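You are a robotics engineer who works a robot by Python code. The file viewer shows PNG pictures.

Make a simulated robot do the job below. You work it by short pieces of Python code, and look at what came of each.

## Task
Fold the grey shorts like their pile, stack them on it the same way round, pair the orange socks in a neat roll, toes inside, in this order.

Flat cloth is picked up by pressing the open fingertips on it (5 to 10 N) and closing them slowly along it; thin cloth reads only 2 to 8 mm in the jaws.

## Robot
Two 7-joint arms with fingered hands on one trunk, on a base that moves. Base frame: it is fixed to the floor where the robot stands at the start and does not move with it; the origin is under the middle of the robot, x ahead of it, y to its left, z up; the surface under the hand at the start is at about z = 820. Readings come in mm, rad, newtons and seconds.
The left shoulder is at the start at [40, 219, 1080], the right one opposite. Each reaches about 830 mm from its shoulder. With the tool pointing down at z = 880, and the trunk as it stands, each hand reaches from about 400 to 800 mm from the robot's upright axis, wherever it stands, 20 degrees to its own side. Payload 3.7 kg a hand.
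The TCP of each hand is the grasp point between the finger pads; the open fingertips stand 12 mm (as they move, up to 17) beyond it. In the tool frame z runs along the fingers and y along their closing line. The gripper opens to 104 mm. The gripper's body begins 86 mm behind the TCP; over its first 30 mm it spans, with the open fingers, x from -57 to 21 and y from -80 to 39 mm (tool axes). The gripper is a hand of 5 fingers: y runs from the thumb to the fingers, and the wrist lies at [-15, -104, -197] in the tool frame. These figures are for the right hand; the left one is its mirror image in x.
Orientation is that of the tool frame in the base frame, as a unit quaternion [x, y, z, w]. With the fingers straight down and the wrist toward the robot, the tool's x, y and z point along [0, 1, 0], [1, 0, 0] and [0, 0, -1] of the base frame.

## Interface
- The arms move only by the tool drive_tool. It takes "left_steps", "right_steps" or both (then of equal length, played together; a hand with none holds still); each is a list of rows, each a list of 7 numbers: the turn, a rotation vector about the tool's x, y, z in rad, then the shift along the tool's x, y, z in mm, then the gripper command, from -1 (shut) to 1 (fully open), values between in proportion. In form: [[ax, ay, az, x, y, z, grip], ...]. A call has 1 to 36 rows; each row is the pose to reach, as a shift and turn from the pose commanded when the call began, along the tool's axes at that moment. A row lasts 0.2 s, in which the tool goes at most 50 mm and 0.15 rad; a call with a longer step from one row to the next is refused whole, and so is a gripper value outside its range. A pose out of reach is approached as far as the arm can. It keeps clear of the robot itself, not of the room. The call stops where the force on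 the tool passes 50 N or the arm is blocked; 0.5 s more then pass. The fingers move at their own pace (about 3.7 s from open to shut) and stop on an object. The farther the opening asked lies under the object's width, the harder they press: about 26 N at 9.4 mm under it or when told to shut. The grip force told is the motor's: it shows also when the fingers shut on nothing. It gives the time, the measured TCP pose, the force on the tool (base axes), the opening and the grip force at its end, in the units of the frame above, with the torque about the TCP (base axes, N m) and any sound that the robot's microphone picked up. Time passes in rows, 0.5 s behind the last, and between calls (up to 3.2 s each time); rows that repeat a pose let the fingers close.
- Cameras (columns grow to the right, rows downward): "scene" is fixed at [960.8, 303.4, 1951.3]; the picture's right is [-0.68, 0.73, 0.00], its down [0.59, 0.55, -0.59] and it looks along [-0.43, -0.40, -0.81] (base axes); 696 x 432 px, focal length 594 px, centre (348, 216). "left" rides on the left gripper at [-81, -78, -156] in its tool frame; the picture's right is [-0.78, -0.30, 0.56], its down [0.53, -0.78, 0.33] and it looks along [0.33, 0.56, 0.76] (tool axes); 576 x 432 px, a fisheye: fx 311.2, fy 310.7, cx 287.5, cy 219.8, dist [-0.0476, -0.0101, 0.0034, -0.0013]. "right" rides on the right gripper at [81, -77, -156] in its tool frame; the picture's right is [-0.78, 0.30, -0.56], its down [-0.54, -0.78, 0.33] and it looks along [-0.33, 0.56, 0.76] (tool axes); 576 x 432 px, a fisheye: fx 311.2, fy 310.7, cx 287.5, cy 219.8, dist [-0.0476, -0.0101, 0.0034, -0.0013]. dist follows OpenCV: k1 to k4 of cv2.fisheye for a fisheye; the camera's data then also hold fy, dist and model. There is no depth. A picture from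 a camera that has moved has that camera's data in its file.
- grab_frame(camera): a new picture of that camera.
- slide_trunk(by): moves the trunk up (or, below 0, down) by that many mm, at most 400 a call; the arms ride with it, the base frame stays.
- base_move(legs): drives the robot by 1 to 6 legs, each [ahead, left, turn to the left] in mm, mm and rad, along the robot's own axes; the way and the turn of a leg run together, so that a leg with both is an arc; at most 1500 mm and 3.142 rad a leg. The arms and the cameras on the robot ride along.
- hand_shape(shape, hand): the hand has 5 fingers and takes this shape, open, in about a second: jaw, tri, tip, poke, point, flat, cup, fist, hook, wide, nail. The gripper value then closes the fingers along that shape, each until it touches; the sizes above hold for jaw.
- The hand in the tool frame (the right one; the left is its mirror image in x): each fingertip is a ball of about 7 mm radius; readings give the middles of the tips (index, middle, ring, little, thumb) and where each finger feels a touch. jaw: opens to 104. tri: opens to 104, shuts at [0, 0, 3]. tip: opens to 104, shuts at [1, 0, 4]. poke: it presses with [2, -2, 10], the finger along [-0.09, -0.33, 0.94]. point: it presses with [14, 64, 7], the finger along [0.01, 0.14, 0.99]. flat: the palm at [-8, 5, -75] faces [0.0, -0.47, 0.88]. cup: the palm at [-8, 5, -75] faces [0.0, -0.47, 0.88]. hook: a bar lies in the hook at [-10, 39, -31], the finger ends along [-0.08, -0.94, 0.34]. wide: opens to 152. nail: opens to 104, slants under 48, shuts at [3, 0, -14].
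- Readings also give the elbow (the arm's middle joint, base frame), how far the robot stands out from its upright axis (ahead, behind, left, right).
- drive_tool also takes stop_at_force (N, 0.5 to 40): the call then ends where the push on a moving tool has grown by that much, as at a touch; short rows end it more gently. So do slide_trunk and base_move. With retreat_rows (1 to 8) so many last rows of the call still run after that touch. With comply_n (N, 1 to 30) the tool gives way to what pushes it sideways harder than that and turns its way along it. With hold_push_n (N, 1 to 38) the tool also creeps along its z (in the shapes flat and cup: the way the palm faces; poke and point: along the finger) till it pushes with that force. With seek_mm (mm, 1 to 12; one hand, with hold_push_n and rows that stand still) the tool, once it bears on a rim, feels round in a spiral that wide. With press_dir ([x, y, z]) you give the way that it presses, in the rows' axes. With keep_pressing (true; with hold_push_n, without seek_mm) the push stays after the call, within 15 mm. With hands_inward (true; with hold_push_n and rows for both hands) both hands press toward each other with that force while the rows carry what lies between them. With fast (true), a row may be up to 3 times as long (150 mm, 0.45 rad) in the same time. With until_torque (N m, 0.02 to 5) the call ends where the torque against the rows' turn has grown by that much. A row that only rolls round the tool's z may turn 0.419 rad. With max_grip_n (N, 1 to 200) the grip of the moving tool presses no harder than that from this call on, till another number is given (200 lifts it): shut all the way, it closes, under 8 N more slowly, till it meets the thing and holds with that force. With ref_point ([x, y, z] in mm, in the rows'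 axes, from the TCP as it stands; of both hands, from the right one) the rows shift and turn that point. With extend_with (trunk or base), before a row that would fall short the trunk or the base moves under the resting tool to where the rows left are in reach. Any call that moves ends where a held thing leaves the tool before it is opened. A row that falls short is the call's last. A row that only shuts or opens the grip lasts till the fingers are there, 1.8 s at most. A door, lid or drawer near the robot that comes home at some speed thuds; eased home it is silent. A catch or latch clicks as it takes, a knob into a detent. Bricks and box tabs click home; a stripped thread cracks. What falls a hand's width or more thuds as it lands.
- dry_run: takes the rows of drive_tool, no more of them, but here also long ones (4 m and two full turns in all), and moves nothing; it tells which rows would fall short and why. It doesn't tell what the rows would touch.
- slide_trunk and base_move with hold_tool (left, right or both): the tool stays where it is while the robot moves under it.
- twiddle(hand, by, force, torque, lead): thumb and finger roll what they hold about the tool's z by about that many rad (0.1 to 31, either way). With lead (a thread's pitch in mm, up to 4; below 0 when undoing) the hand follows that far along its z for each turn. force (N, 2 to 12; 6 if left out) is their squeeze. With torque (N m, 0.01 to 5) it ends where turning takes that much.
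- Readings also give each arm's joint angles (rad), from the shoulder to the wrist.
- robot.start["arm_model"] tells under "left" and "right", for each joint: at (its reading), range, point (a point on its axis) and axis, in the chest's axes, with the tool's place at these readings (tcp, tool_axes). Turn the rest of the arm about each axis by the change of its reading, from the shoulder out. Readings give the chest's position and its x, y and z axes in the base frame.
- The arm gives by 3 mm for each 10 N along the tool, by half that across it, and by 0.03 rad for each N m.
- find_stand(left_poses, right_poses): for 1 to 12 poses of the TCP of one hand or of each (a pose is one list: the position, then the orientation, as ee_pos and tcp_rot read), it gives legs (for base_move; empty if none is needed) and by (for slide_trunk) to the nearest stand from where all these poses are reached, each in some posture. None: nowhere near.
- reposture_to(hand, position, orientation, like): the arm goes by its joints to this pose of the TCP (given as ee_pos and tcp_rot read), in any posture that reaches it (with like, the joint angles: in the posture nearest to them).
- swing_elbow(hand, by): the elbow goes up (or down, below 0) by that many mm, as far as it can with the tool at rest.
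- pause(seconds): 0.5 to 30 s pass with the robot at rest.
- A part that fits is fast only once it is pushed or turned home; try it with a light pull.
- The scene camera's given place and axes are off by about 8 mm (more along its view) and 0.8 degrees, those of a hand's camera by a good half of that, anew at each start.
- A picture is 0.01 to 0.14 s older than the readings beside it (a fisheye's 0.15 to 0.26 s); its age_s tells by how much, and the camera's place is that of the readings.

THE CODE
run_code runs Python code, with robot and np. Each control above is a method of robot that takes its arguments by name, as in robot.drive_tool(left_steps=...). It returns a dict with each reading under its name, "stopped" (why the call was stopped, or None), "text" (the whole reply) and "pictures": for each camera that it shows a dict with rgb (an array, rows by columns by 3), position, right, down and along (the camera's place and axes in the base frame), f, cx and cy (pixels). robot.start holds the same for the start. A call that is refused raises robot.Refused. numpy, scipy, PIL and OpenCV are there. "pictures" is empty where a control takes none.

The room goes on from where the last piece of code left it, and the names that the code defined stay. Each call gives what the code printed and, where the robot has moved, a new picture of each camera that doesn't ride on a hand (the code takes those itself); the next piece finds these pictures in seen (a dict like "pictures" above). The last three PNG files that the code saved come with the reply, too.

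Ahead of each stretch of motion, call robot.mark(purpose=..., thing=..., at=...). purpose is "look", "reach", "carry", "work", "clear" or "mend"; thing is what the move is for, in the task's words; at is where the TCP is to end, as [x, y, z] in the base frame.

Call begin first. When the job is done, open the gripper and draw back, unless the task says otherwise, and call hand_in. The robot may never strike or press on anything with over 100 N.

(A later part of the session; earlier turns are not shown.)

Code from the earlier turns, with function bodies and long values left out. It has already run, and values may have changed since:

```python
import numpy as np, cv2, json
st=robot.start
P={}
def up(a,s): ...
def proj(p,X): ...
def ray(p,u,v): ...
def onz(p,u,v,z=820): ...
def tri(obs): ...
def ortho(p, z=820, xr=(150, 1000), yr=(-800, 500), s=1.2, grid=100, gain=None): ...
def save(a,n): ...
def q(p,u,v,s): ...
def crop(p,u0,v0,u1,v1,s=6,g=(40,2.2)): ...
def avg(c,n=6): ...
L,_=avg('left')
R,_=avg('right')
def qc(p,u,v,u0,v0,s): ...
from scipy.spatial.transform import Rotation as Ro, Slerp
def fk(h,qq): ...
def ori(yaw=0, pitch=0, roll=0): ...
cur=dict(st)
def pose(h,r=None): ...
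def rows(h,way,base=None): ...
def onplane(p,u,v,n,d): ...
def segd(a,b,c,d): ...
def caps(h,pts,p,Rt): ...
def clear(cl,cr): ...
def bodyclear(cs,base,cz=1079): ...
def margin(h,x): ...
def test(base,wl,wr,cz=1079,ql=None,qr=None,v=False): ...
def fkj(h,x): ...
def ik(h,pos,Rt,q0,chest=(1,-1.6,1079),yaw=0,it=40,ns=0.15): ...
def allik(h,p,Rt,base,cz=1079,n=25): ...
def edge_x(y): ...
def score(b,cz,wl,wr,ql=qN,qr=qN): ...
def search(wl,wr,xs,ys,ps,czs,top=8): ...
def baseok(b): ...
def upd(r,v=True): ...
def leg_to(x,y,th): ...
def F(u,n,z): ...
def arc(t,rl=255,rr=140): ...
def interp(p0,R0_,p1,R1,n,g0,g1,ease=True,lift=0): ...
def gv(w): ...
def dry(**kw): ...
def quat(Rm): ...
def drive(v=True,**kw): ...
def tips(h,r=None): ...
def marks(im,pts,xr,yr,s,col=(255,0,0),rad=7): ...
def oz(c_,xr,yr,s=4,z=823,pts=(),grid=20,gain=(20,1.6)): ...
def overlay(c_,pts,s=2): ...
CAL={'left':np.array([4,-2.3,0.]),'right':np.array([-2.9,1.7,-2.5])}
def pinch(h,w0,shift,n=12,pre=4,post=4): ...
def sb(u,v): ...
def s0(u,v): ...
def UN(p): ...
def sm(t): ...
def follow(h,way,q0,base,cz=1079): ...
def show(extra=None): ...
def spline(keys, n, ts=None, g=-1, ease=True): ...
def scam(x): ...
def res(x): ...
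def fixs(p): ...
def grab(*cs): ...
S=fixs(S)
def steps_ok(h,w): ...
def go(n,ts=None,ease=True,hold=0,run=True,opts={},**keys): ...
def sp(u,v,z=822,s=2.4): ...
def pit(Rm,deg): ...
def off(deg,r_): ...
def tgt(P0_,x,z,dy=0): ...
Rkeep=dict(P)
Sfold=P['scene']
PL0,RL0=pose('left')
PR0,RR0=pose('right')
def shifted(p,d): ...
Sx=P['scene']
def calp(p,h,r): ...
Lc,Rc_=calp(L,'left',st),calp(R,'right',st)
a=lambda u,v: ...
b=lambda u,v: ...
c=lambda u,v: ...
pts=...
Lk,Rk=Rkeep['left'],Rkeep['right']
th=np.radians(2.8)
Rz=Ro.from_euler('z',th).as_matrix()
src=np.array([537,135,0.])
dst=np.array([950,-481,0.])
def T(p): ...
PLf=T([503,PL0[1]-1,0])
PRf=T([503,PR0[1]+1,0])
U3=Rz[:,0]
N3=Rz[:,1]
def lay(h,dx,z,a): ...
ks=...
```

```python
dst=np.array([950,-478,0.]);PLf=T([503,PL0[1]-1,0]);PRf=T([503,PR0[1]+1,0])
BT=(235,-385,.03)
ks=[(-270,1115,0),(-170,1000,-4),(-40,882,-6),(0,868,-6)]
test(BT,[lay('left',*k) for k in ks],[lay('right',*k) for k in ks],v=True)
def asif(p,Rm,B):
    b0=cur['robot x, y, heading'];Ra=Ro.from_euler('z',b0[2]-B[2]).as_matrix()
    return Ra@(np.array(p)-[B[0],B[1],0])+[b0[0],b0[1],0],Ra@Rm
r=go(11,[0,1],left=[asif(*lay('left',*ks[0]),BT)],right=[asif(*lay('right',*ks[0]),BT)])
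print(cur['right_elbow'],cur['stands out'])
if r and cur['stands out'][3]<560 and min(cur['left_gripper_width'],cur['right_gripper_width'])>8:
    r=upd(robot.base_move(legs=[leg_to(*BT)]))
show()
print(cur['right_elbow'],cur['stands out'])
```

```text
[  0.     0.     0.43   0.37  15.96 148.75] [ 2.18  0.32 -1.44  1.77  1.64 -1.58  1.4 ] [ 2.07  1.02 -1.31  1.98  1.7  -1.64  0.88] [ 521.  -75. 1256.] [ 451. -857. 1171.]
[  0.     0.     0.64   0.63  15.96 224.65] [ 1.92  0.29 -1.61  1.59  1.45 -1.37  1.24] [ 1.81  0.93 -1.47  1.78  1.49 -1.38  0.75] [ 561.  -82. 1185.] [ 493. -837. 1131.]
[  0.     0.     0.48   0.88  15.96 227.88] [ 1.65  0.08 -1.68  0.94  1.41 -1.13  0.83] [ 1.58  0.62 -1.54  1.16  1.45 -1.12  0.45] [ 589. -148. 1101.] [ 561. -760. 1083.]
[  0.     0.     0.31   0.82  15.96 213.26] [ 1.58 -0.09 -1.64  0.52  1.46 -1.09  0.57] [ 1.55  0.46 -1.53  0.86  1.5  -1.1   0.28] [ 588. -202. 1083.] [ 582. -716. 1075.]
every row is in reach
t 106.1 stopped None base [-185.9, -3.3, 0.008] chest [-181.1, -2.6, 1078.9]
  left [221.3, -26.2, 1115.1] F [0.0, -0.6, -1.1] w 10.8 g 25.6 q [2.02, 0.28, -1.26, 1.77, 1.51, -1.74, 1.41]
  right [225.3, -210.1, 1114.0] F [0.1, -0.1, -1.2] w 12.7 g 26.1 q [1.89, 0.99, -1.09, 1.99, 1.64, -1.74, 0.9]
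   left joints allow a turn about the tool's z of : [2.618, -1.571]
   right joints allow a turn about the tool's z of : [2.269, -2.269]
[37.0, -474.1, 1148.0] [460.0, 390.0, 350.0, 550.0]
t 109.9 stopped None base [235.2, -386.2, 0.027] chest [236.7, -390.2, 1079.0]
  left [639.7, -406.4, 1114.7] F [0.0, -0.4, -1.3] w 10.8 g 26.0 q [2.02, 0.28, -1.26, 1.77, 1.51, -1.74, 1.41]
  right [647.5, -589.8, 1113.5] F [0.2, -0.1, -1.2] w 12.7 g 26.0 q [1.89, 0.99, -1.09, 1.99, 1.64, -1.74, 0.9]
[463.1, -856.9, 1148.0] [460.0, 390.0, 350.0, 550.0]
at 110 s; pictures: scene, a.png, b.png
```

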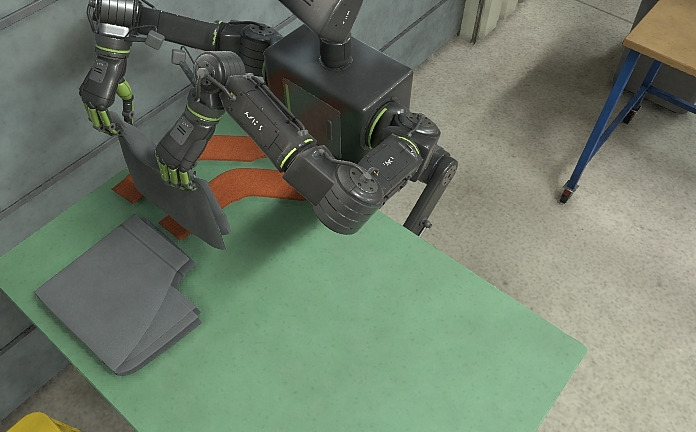

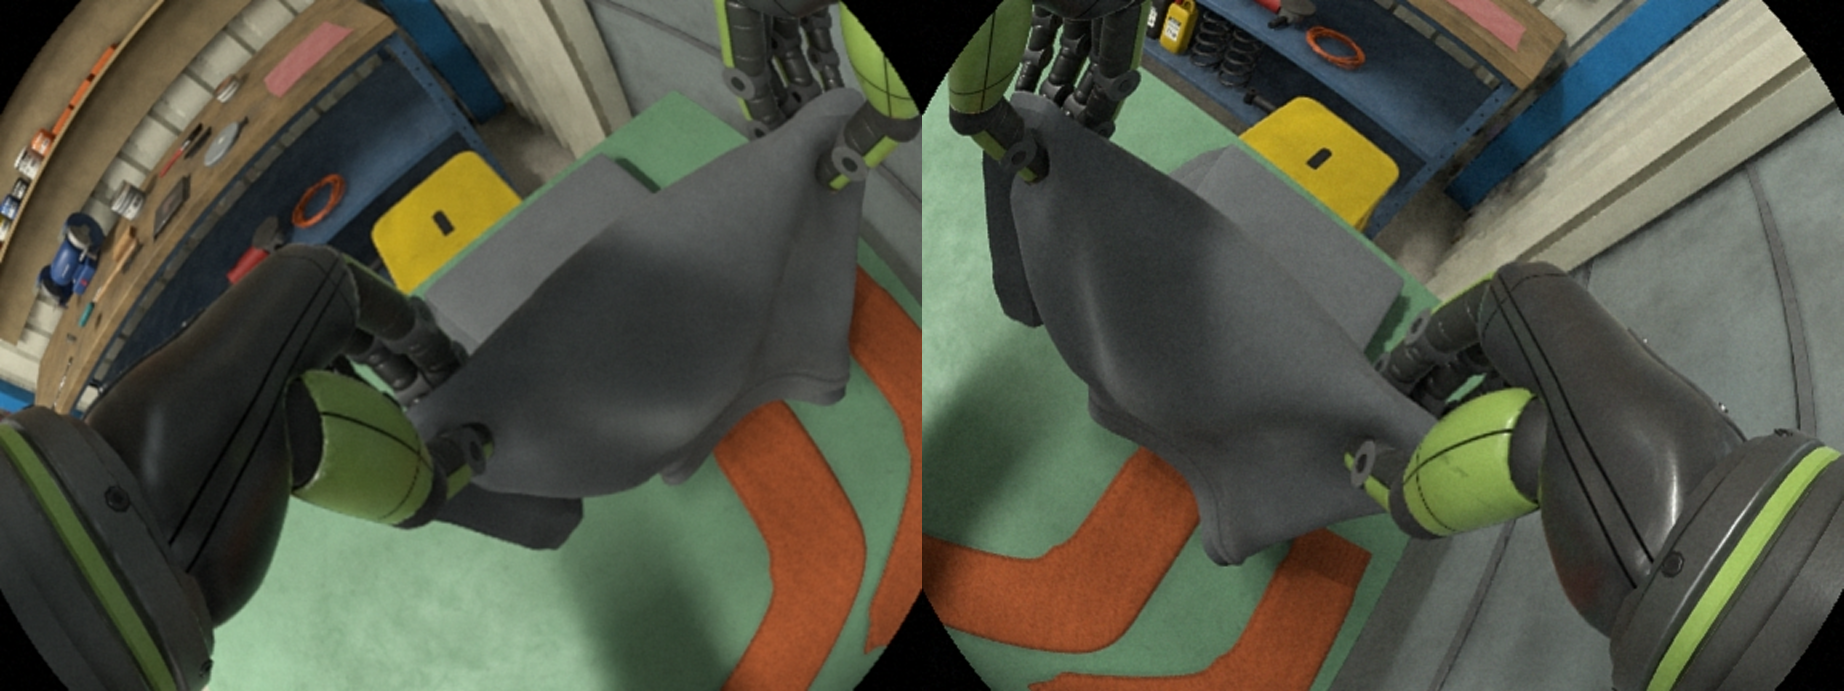

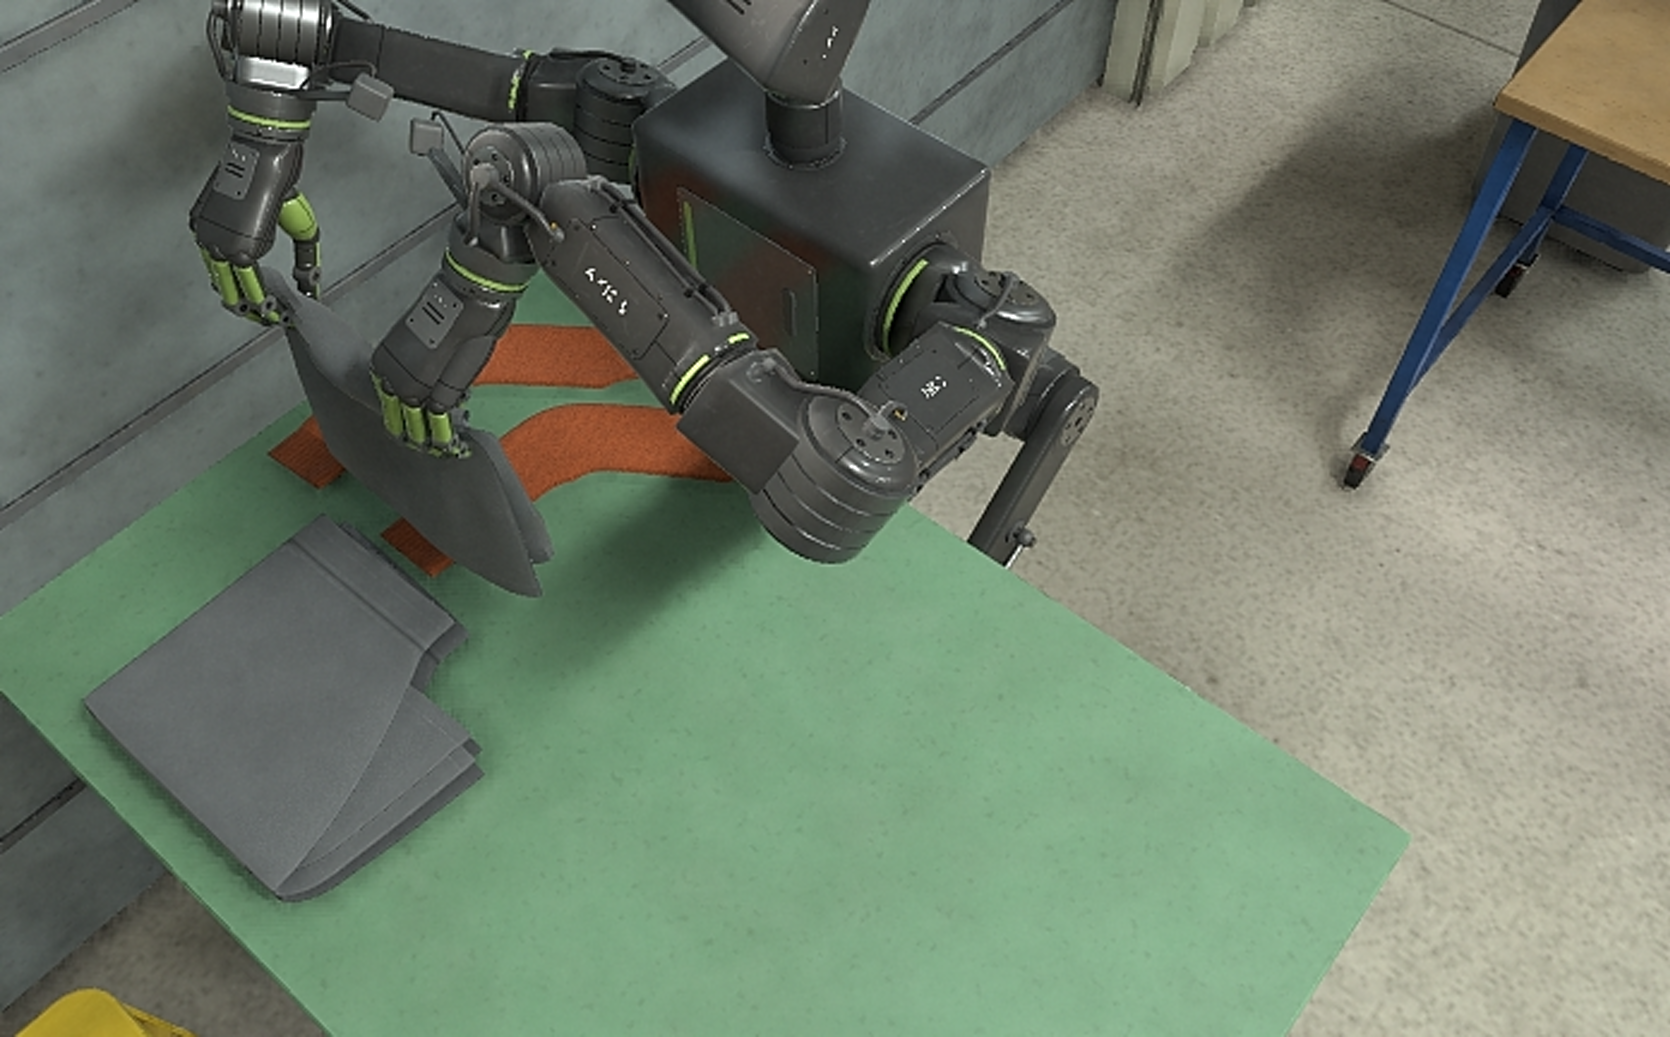

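```python
Lp,Rp,Sp=P['left'],P['right'],P['scene']
print('waist ctr',tri([q(Lp,838,400,1.6),q(Rp,1228-922,563,1.6)]))
print('waist out',tri([q(Lp,672,484,1.6),q(Rp,1092-922,415,1.6)]))
print('hem a',tri([q(Lp,556,548,1.6),q(Sp,547,562,2.4)]),'hem b',tri([q(Lp,582,505,1.6),q(Sp,540,597,2.4)]))
print('pile far ctr',tri([q(Lp,603,154,1.6),q(Rp,1403-922,281,1.6),a(66,607)]))
print('pile far out',tri([q(Rp,1233-922,145,1.6),a(630,1162)]))
print('table corner',tri([q(Lp,677,91,1.6),q(Sp,-3,685,2.4)]),onz(*q(Lp,677,91,1.6),z=819))
print('cuff',tri([q(Rp,1371-922,554,1.6),q(Sp,268,455,2.4)]))
```

```text
waist ctr (array([ 583.66466541, -620.76634191,  845.23290425]), [8.463401557969958, 8.46340155796989])
waist out (array([ 612.46246758, -451.57801111,  856.08832499]), [3.3536861033691197, 3.3536861033688274])
hem a (array([ 609.58747937, -362.45185034,  934.87265124]), [4.386726971722017, 4.386726971721939]) hem b (array([ 628.7107039 , -378.0011619 ,  880.07353445]), [5.164606133688169, 5.164606133688219])
pile far ctr (array([ 953.24088585, -605.06932495,  850.99929177]), [6.008287162303073, 4.786728444382513, 5.260872536823302])
pile far out (array([ 944.68976089, -338.25399332,  850.94708126]), [0.7964448720228375, 0.7964448720225556])
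table corner (array([1005.09977567, -762.17469431,  786.94061024]), [19.413834316501138, 19.413834316501106]) [ 990.85885564 -763.91652743  819.        ]
cuff (array([ 680.78302477, -738.45576259,  832.92961439]), [0.1758147099749834, 0.17581470997525894])
at 110 s; pictures: none, as the robot has not moved
```

```python
ks=[(-225,1098,-2),(-188,1050,-4),(-152,995,-6),(-110,947,-8)]
r=go(13,[0,.22,.48,.75,1],left=[lay('left',*k) for k in ks],right=[lay('right',*k) for k in ks])
show();save(crop(P['scene'],10,120,290,390,4.5,g=(10,1.9)),'c.png');print(cur['right_elbow'])
```

```text
every row is in reach
t 115.8 stopped None base [235.2, -386.2, 0.027] chest [237.6, -389.4, 1077.1]
  left [801.7, -390.3, 946.9] F [0.1, -0.1, -0.5] w 10.5 g 26.5 q [1.67, 0.23, -1.44, 1.3, 1.3, -1.41, 1.0]
  right [810.7, -572.9, 947.0] F [0.1, -0.4, -0.5] w 12.4 g 25.8 q [1.57, 0.74, -1.3, 1.48, 1.37, -1.42, 0.6]
   left joints allow a turn about the tool's z of : [1.571, -1.222]
   right joints allow a turn about the tool's z of : [1.92, -1.571]
[534.1, -797.9, 1083.1]
at 116 s; pictures: scene, a.png, b.png, c.png
```

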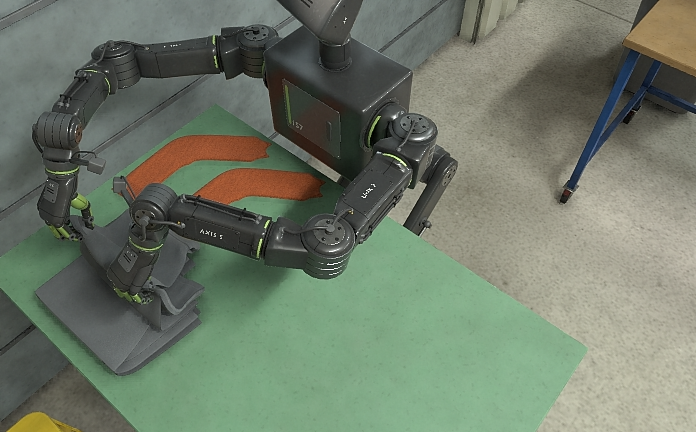

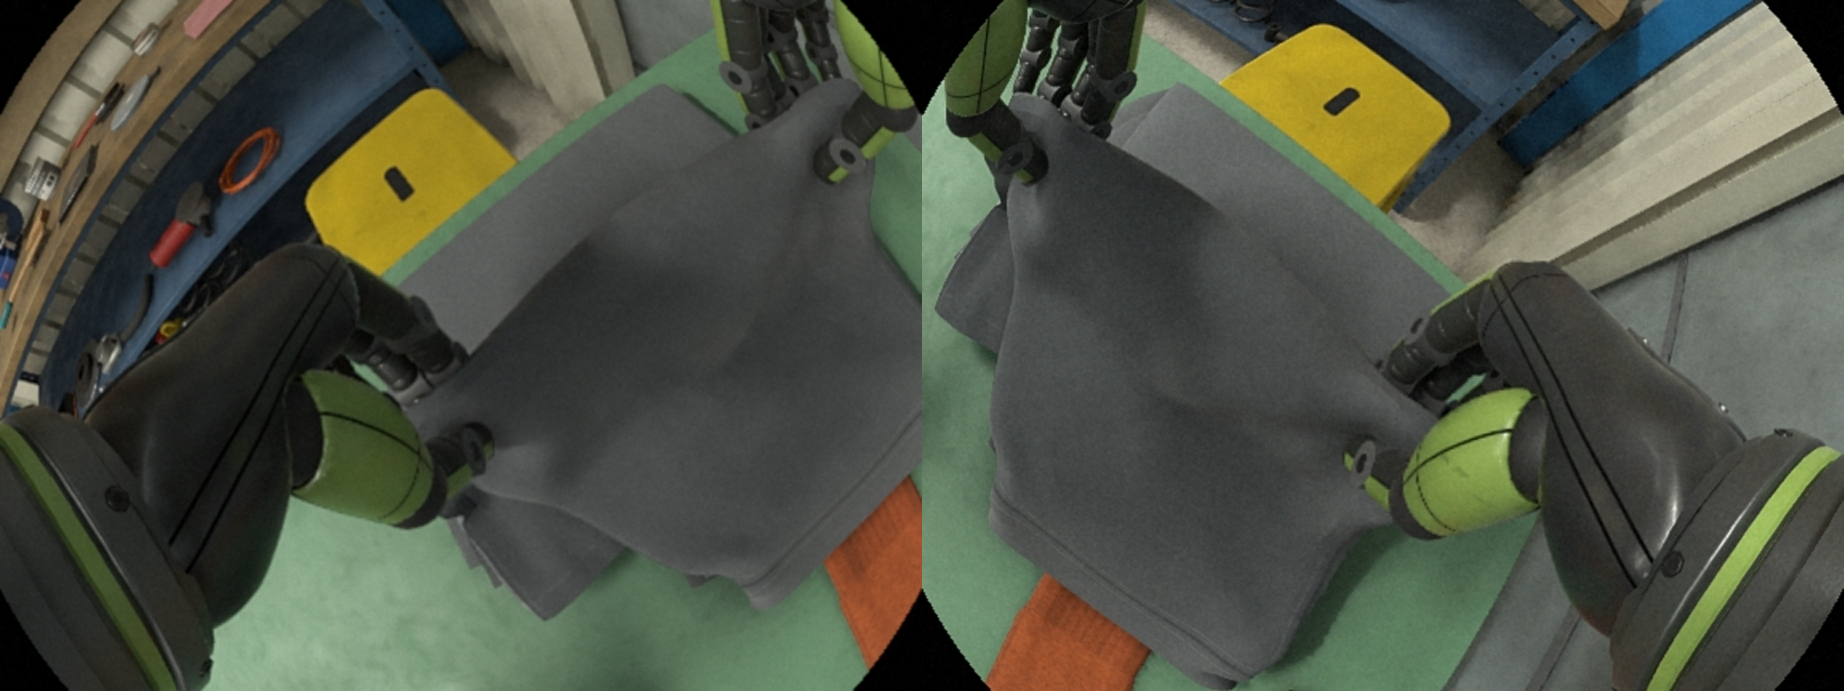

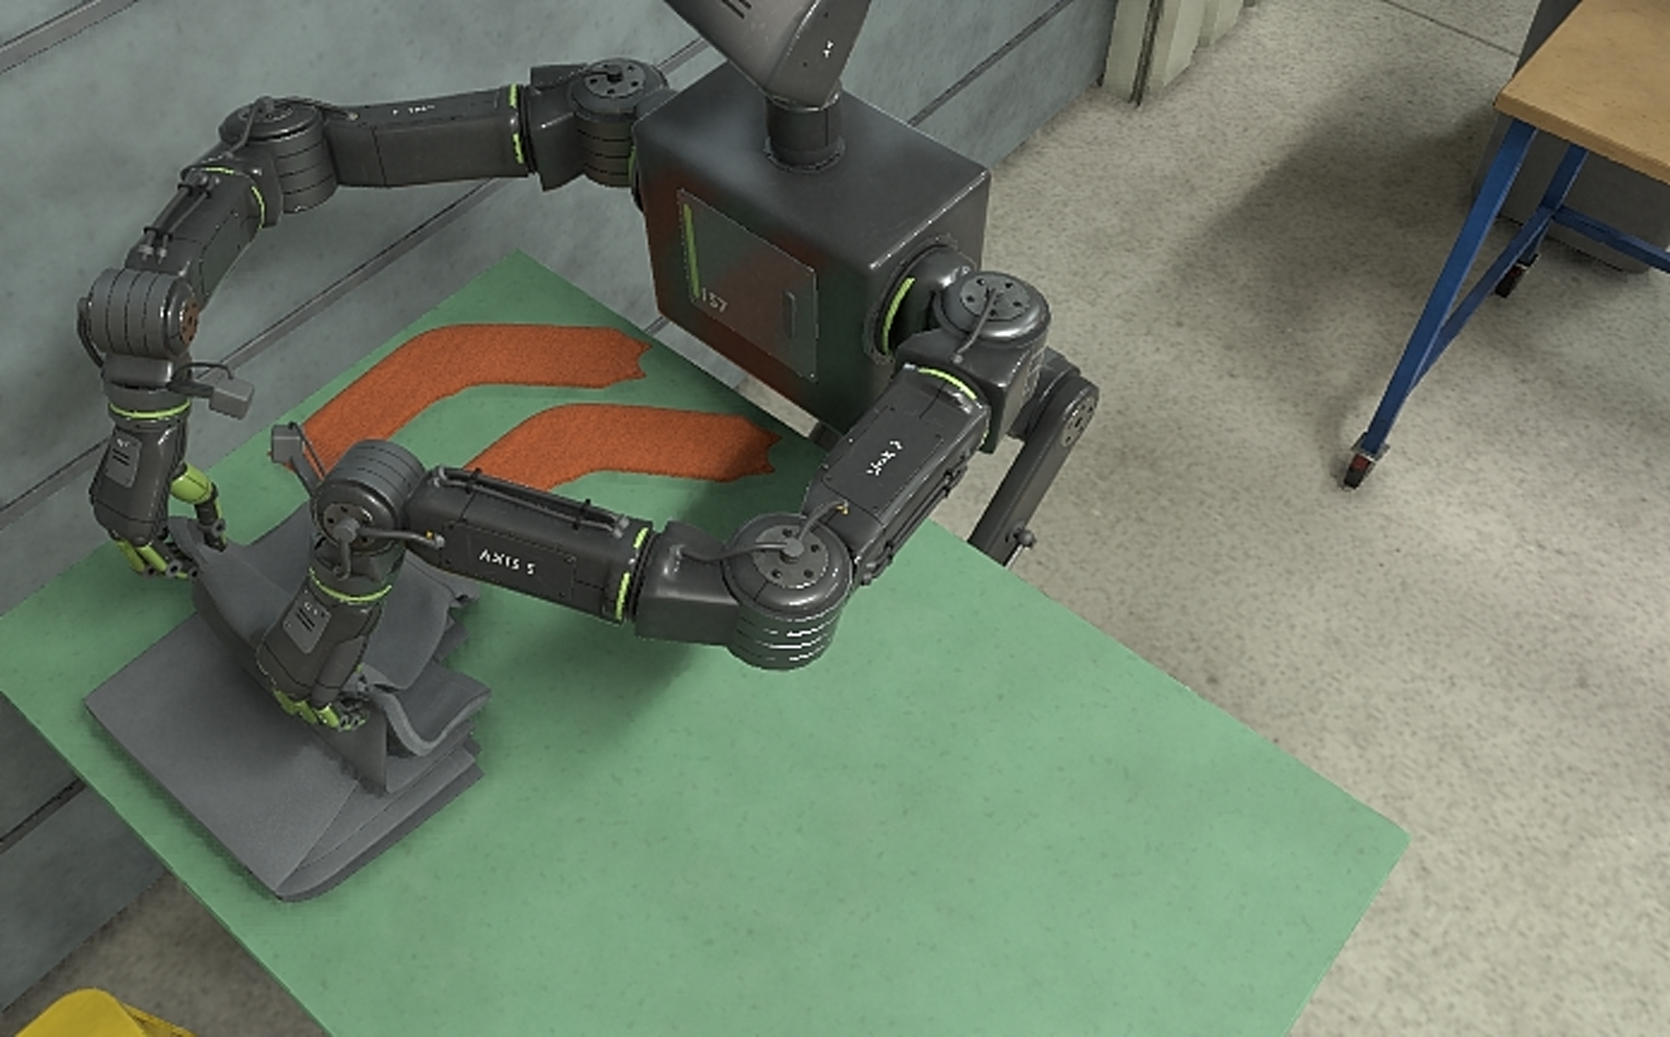

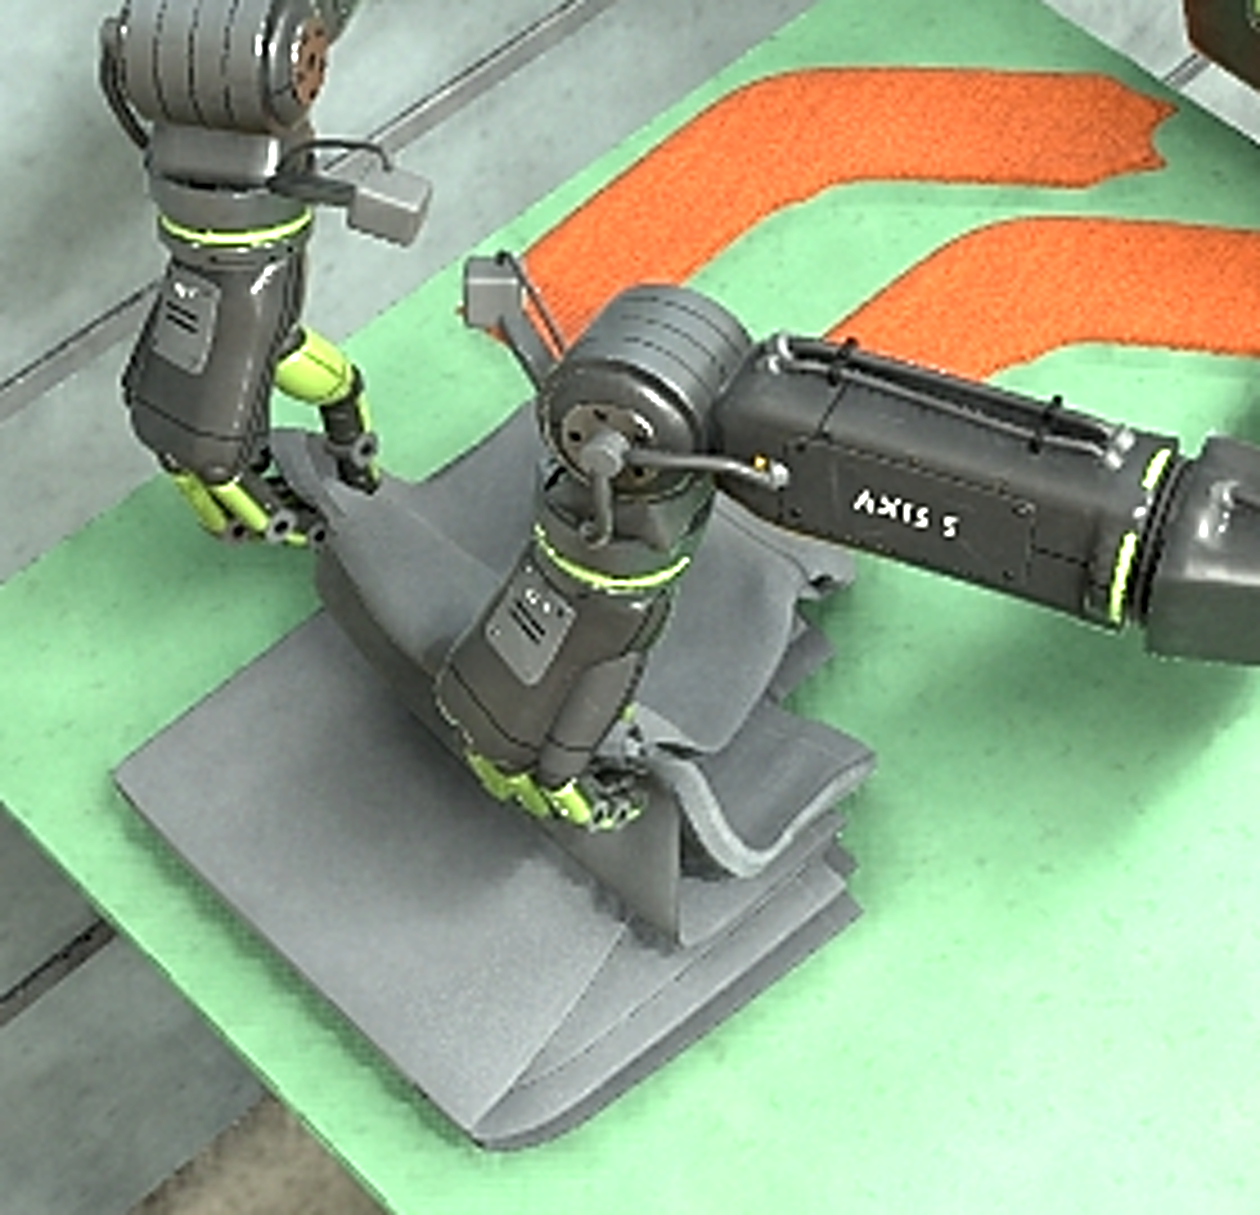

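```python
Lp,Rp=P['left'],P['right']
print('ctr corner L',onz(*q(Lp,664,84,1.6),z=848),'outer R',onz(*q(Rp,1177-922,84,1.6),z=848), 'edge R',onz(*q(Rp,1450-922,290,1.6),z=848),'edge L',onz(*q(Lp,400,286,1.6),z=848))
print(tri([q(Lp,664,84,1.6),a(66,607)]),tri([q(Rp,1177-922,84,1.6),a(630,1162)]))
ks=[(-62,912,-8),(-22,888,-6),(-2,878,-4)]
r=go(10,[0,.45,.8,1],left=[lay('left',*k) for k in ks],right=[lay('right',*k) for k in ks])
show()
tp=np.vstack([tips('left'),tips('right')])
save(np.hstack([oz(c_,(640,1000),(-670,-280),s=1.6,z=860,pts=tp,grid=20) for c_ in('scene','left','right')]),'c.png')
```

```text
ctr corner L [ 951.91873852 -609.48898762  848.        ] outer R [ 944.33370762 -336.52536295  848.        ] edge R [ 963.58047204 -588.8360565   848.        ] edge L [ 946.10058845 -365.66600546  848.        ]
(array([ 955.54333146, -613.43419528,  844.88090673]), [1.9041354202127274, 1.9041354202129508]) (array([ 943.64929882, -337.90963275,  849.8310901 ]), [0.5462883647508686, 0.5462883647507442])
every row is in reach
t 119.1 stopped None base [235.2, -386.2, 0.027] chest [237.9, -389.4, 1074.3]
  left [909.7, -384.3, 878.2] F [-0.6, -0.5, -0.2] w 10.0 g 25.8 q [1.56, -0.01, -1.47, 0.67, 1.26, -1.15, 0.63]
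  right [918.9, -568.3, 878.1] F [-0.8, 0.2, -0.2] w 12.4 g 25.9 q [1.5, 0.47, -1.35, 0.92, 1.33, -1.16, 0.32]
   left joints allow a turn about the tool's z of : [0.524, -0.524]
   right joints allow a turn about the tool's z of : [1.222, -0.524]
at 119 s; pictures: scene, a.png, b.png, c.png
```

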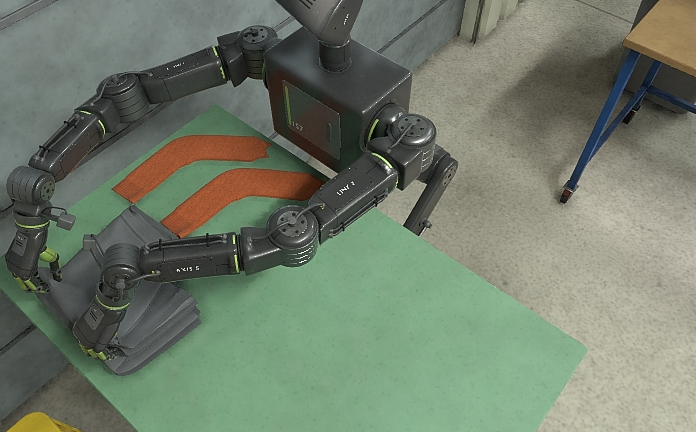

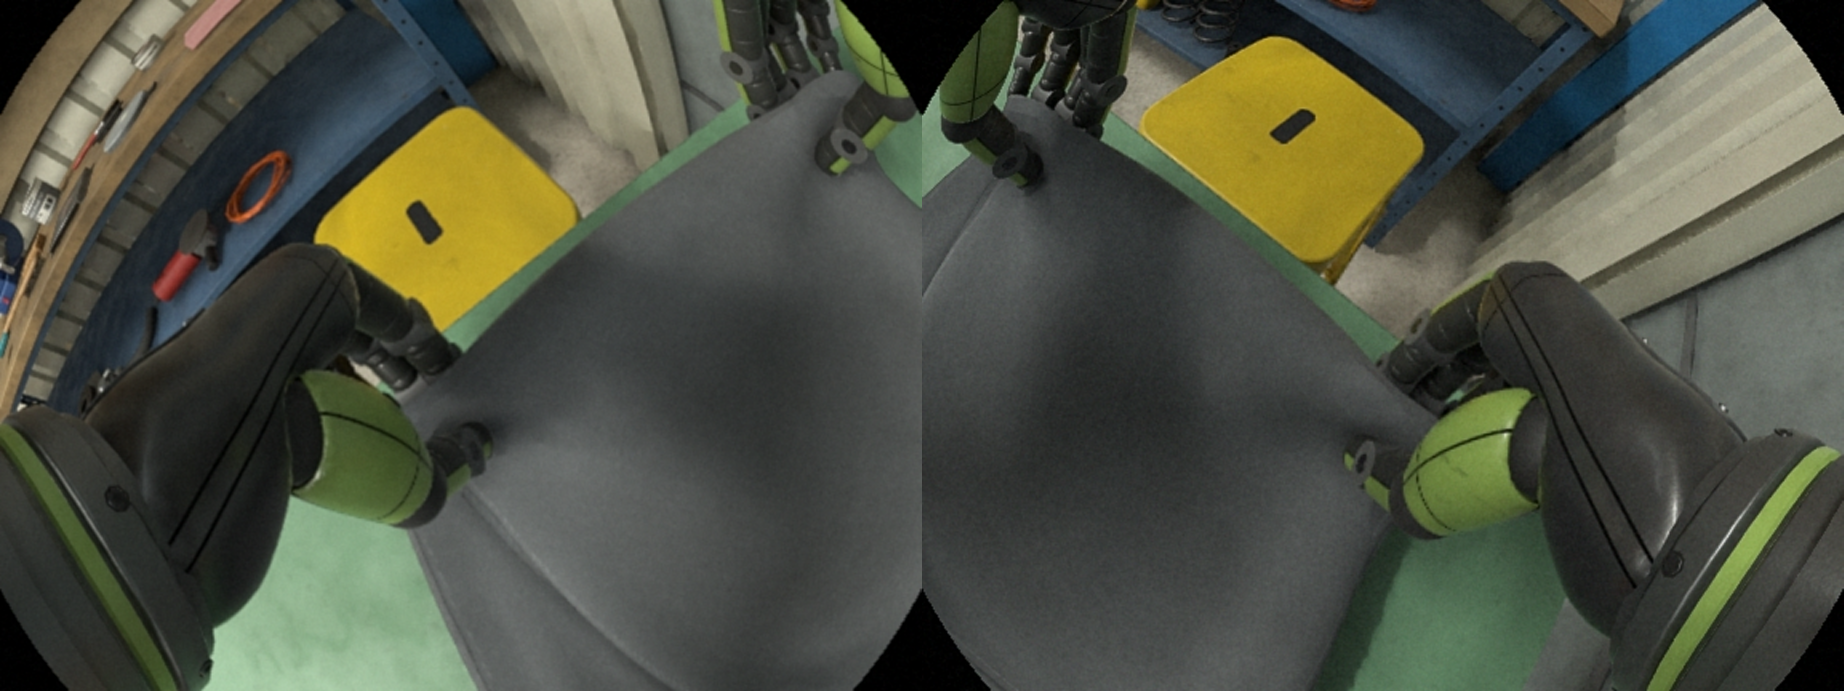

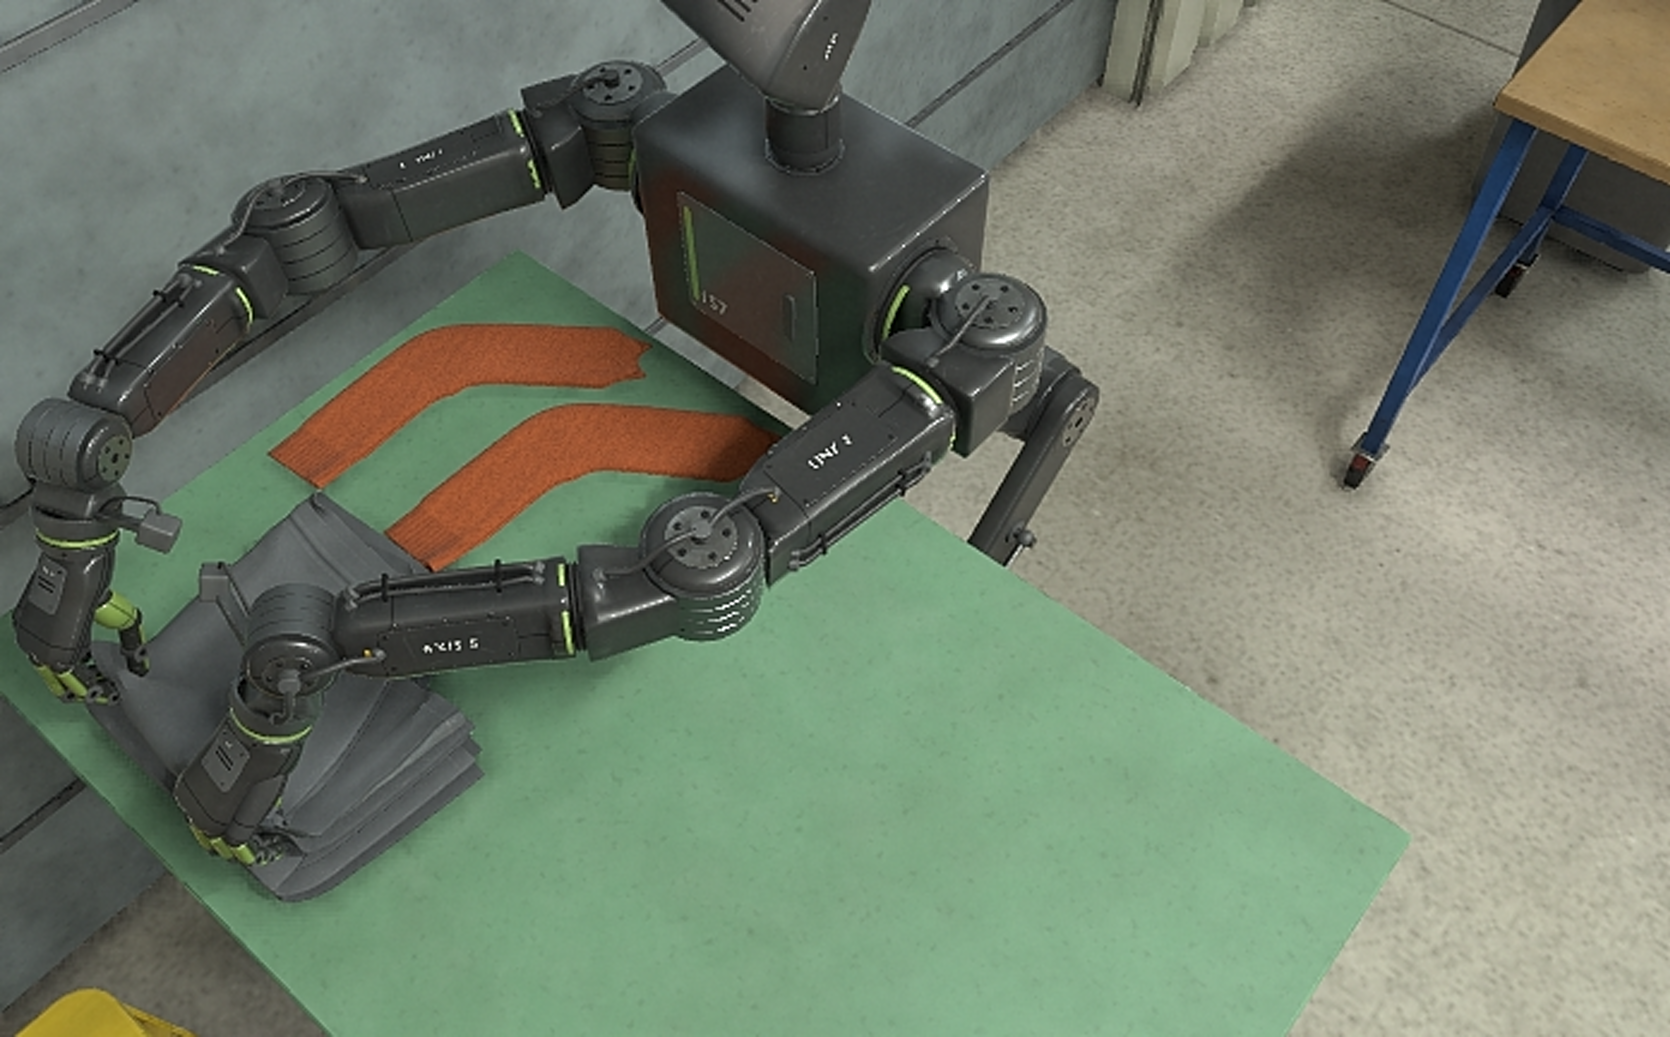

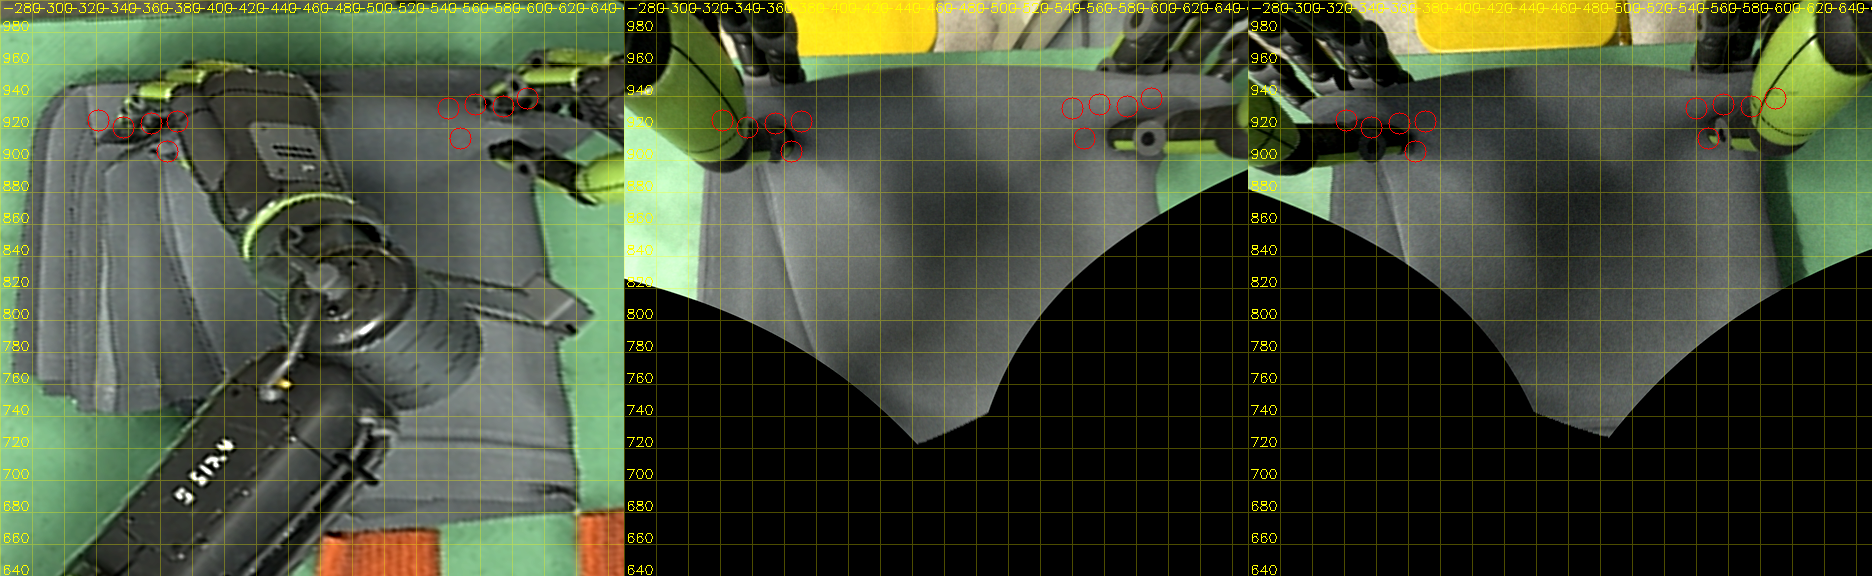

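```python
Sa=fixs(avg('scene',4)[0])
xr,yr=(640,990),(-680,-280)
save(np.hstack([oz(Sa,xr,yr,s=2.3,z=865,grid=50,gain=(30,2.2)),oz(S,xr,yr,s=2.3,z=848,grid=50,gain=(30,2.2))]),'c.png')
save(crop(Sa,10,190,220,390,6,g=(20,2.1)),'a.png')
```

```text
at 119 s; pictures: c.png, a.png
```

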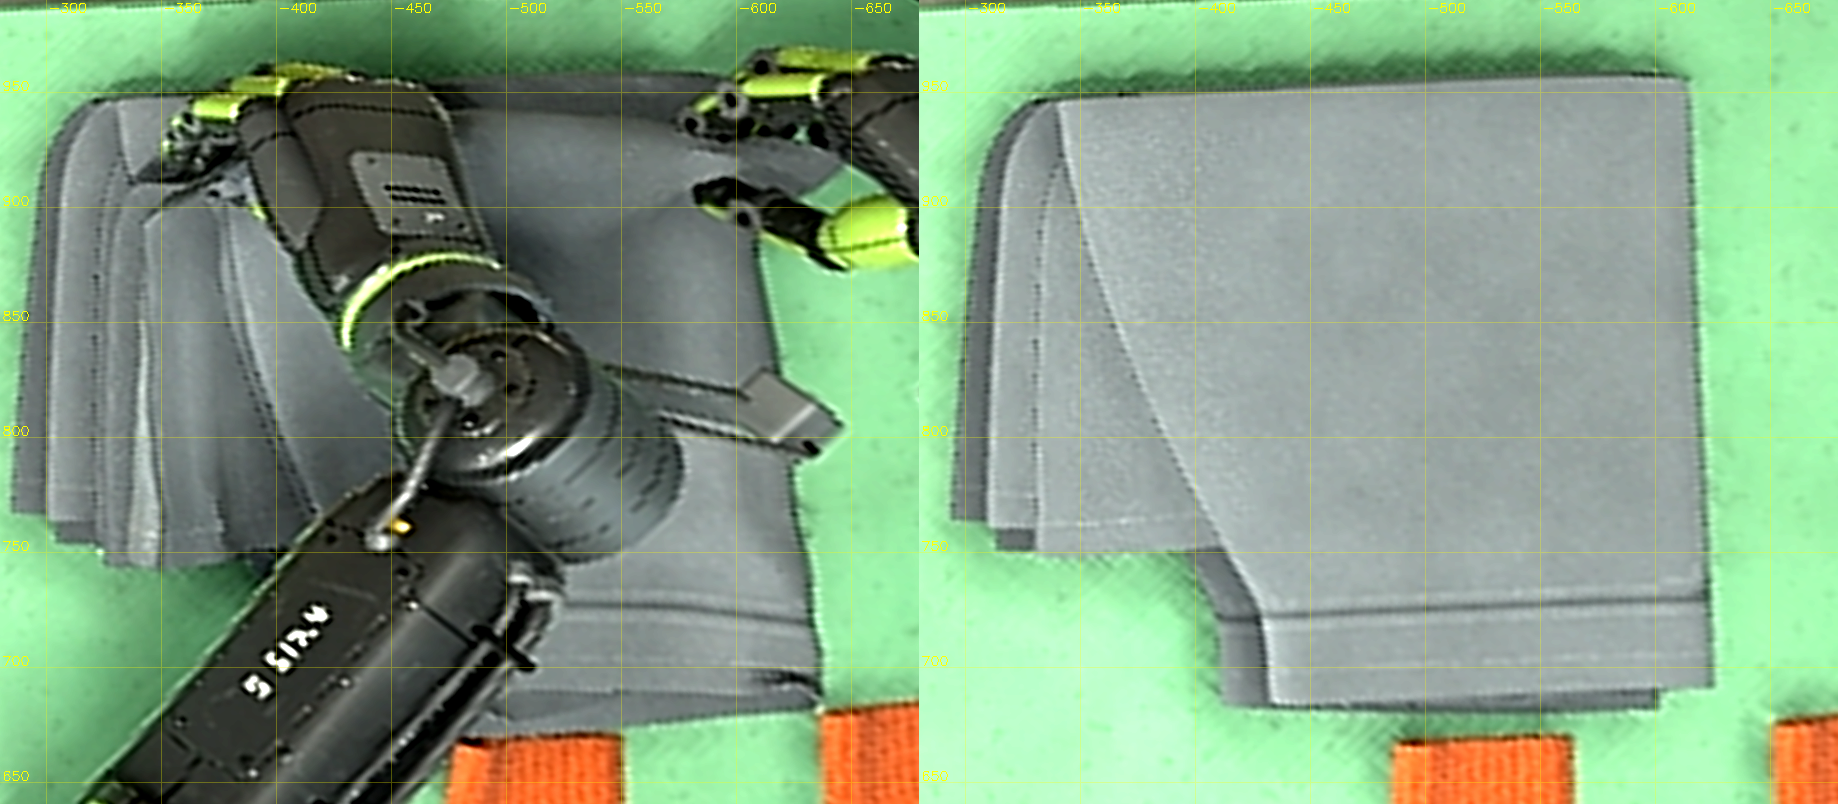

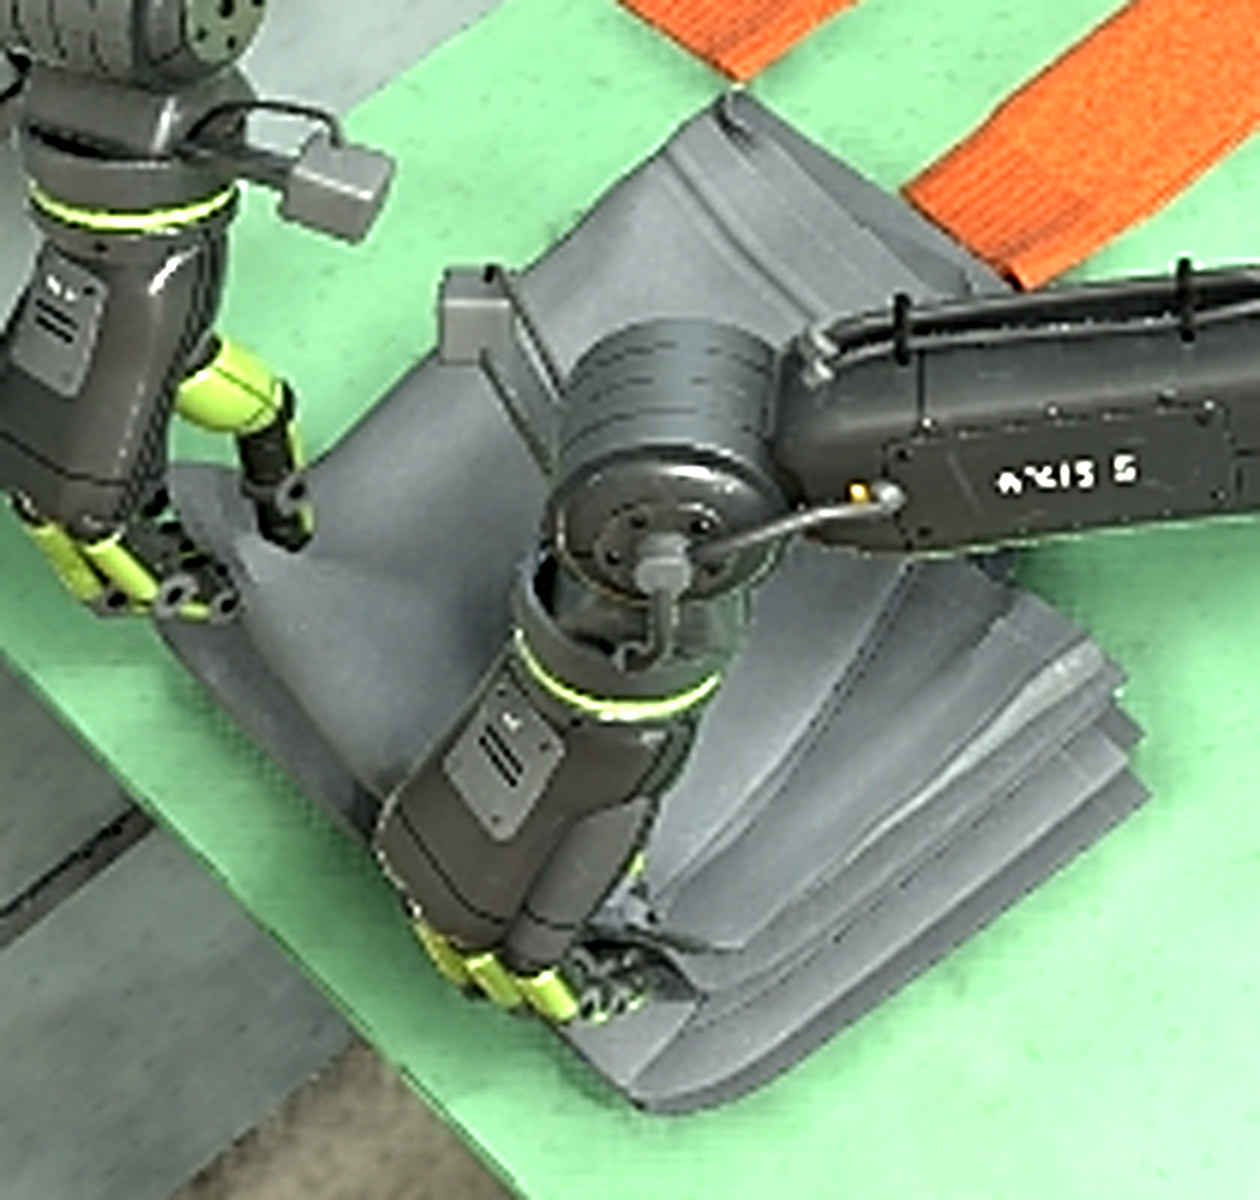

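```python
PLf=PLf+N3*8;PRf=PRf+N3*8
r=go(4,[0,1],left=[lay('left',9,873,2)],right=[lay('right',9,873,2)])
robot.mark(purpose='clear',thing='grey shorts',at=[960,-470,940])
ks=[(30,881,12,gv(42)),(66,890,24,gv(52)),(62,945,24,gv(56))]
r=go(14,[0,.4,.72,1],ease=False,left=[lay('left',*k[:3])+(k[3],) for k in ks],right=[lay('right',*k[:3])+(k[3],) for k in ks])
show()
Sa=P['scene'];save(crop(Sa,10,190,220,390,6,g=(20,2.1)),'c.png')
```

```text
every row is in reach
t 120.4 stopped None base [235.2, -386.2, 0.027] chest [237.7, -389.3, 1074.3]
  left [920.0, -375.7, 873.3] F [-1.3, -0.8, -0.2] w 10.0 g 25.7 q [1.54, 0.06, -1.5, 0.79, 1.17, -1.07, 0.72]
  right [929.1, -559.4, 872.9] F [-0.7, -0.6, 0.3] w 12.2 g 26.1 q [1.47, 0.5, -1.35, 1.0, 1.26, -1.06, 0.38]
   left joints allow a turn about the tool's z of : [0.698, -0.524]
   right joints allow a turn about the tool's z of : [1.222, -0.698]
every row is in reach
t 123.7 stopped None base [235.2, -386.2, 0.027] chest [237.7, -389.2, 1074.3]
  left [972.2, -373.5, 944.5] F [0.2, 0.1, -0.2] w 55.1 g 0.0 q [1.62, 0.11, -1.6, 0.92, 0.86, -0.87, 0.97]
  right [981.3, -557.1, 945.4] F [-0.3, -0.1, 0.1] w 55.1 g 0.1 q [1.49, 0.55, -1.33, 1.11, 1.0, -0.8, 0.52]
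   left joints allow a turn about the tool's z of : [0.524, -0.873]
   right joints allow a turn about the tool's z of : [1.396, -0.873]
at 124 s; pictures: scene, a.png, b.png, c.png
```

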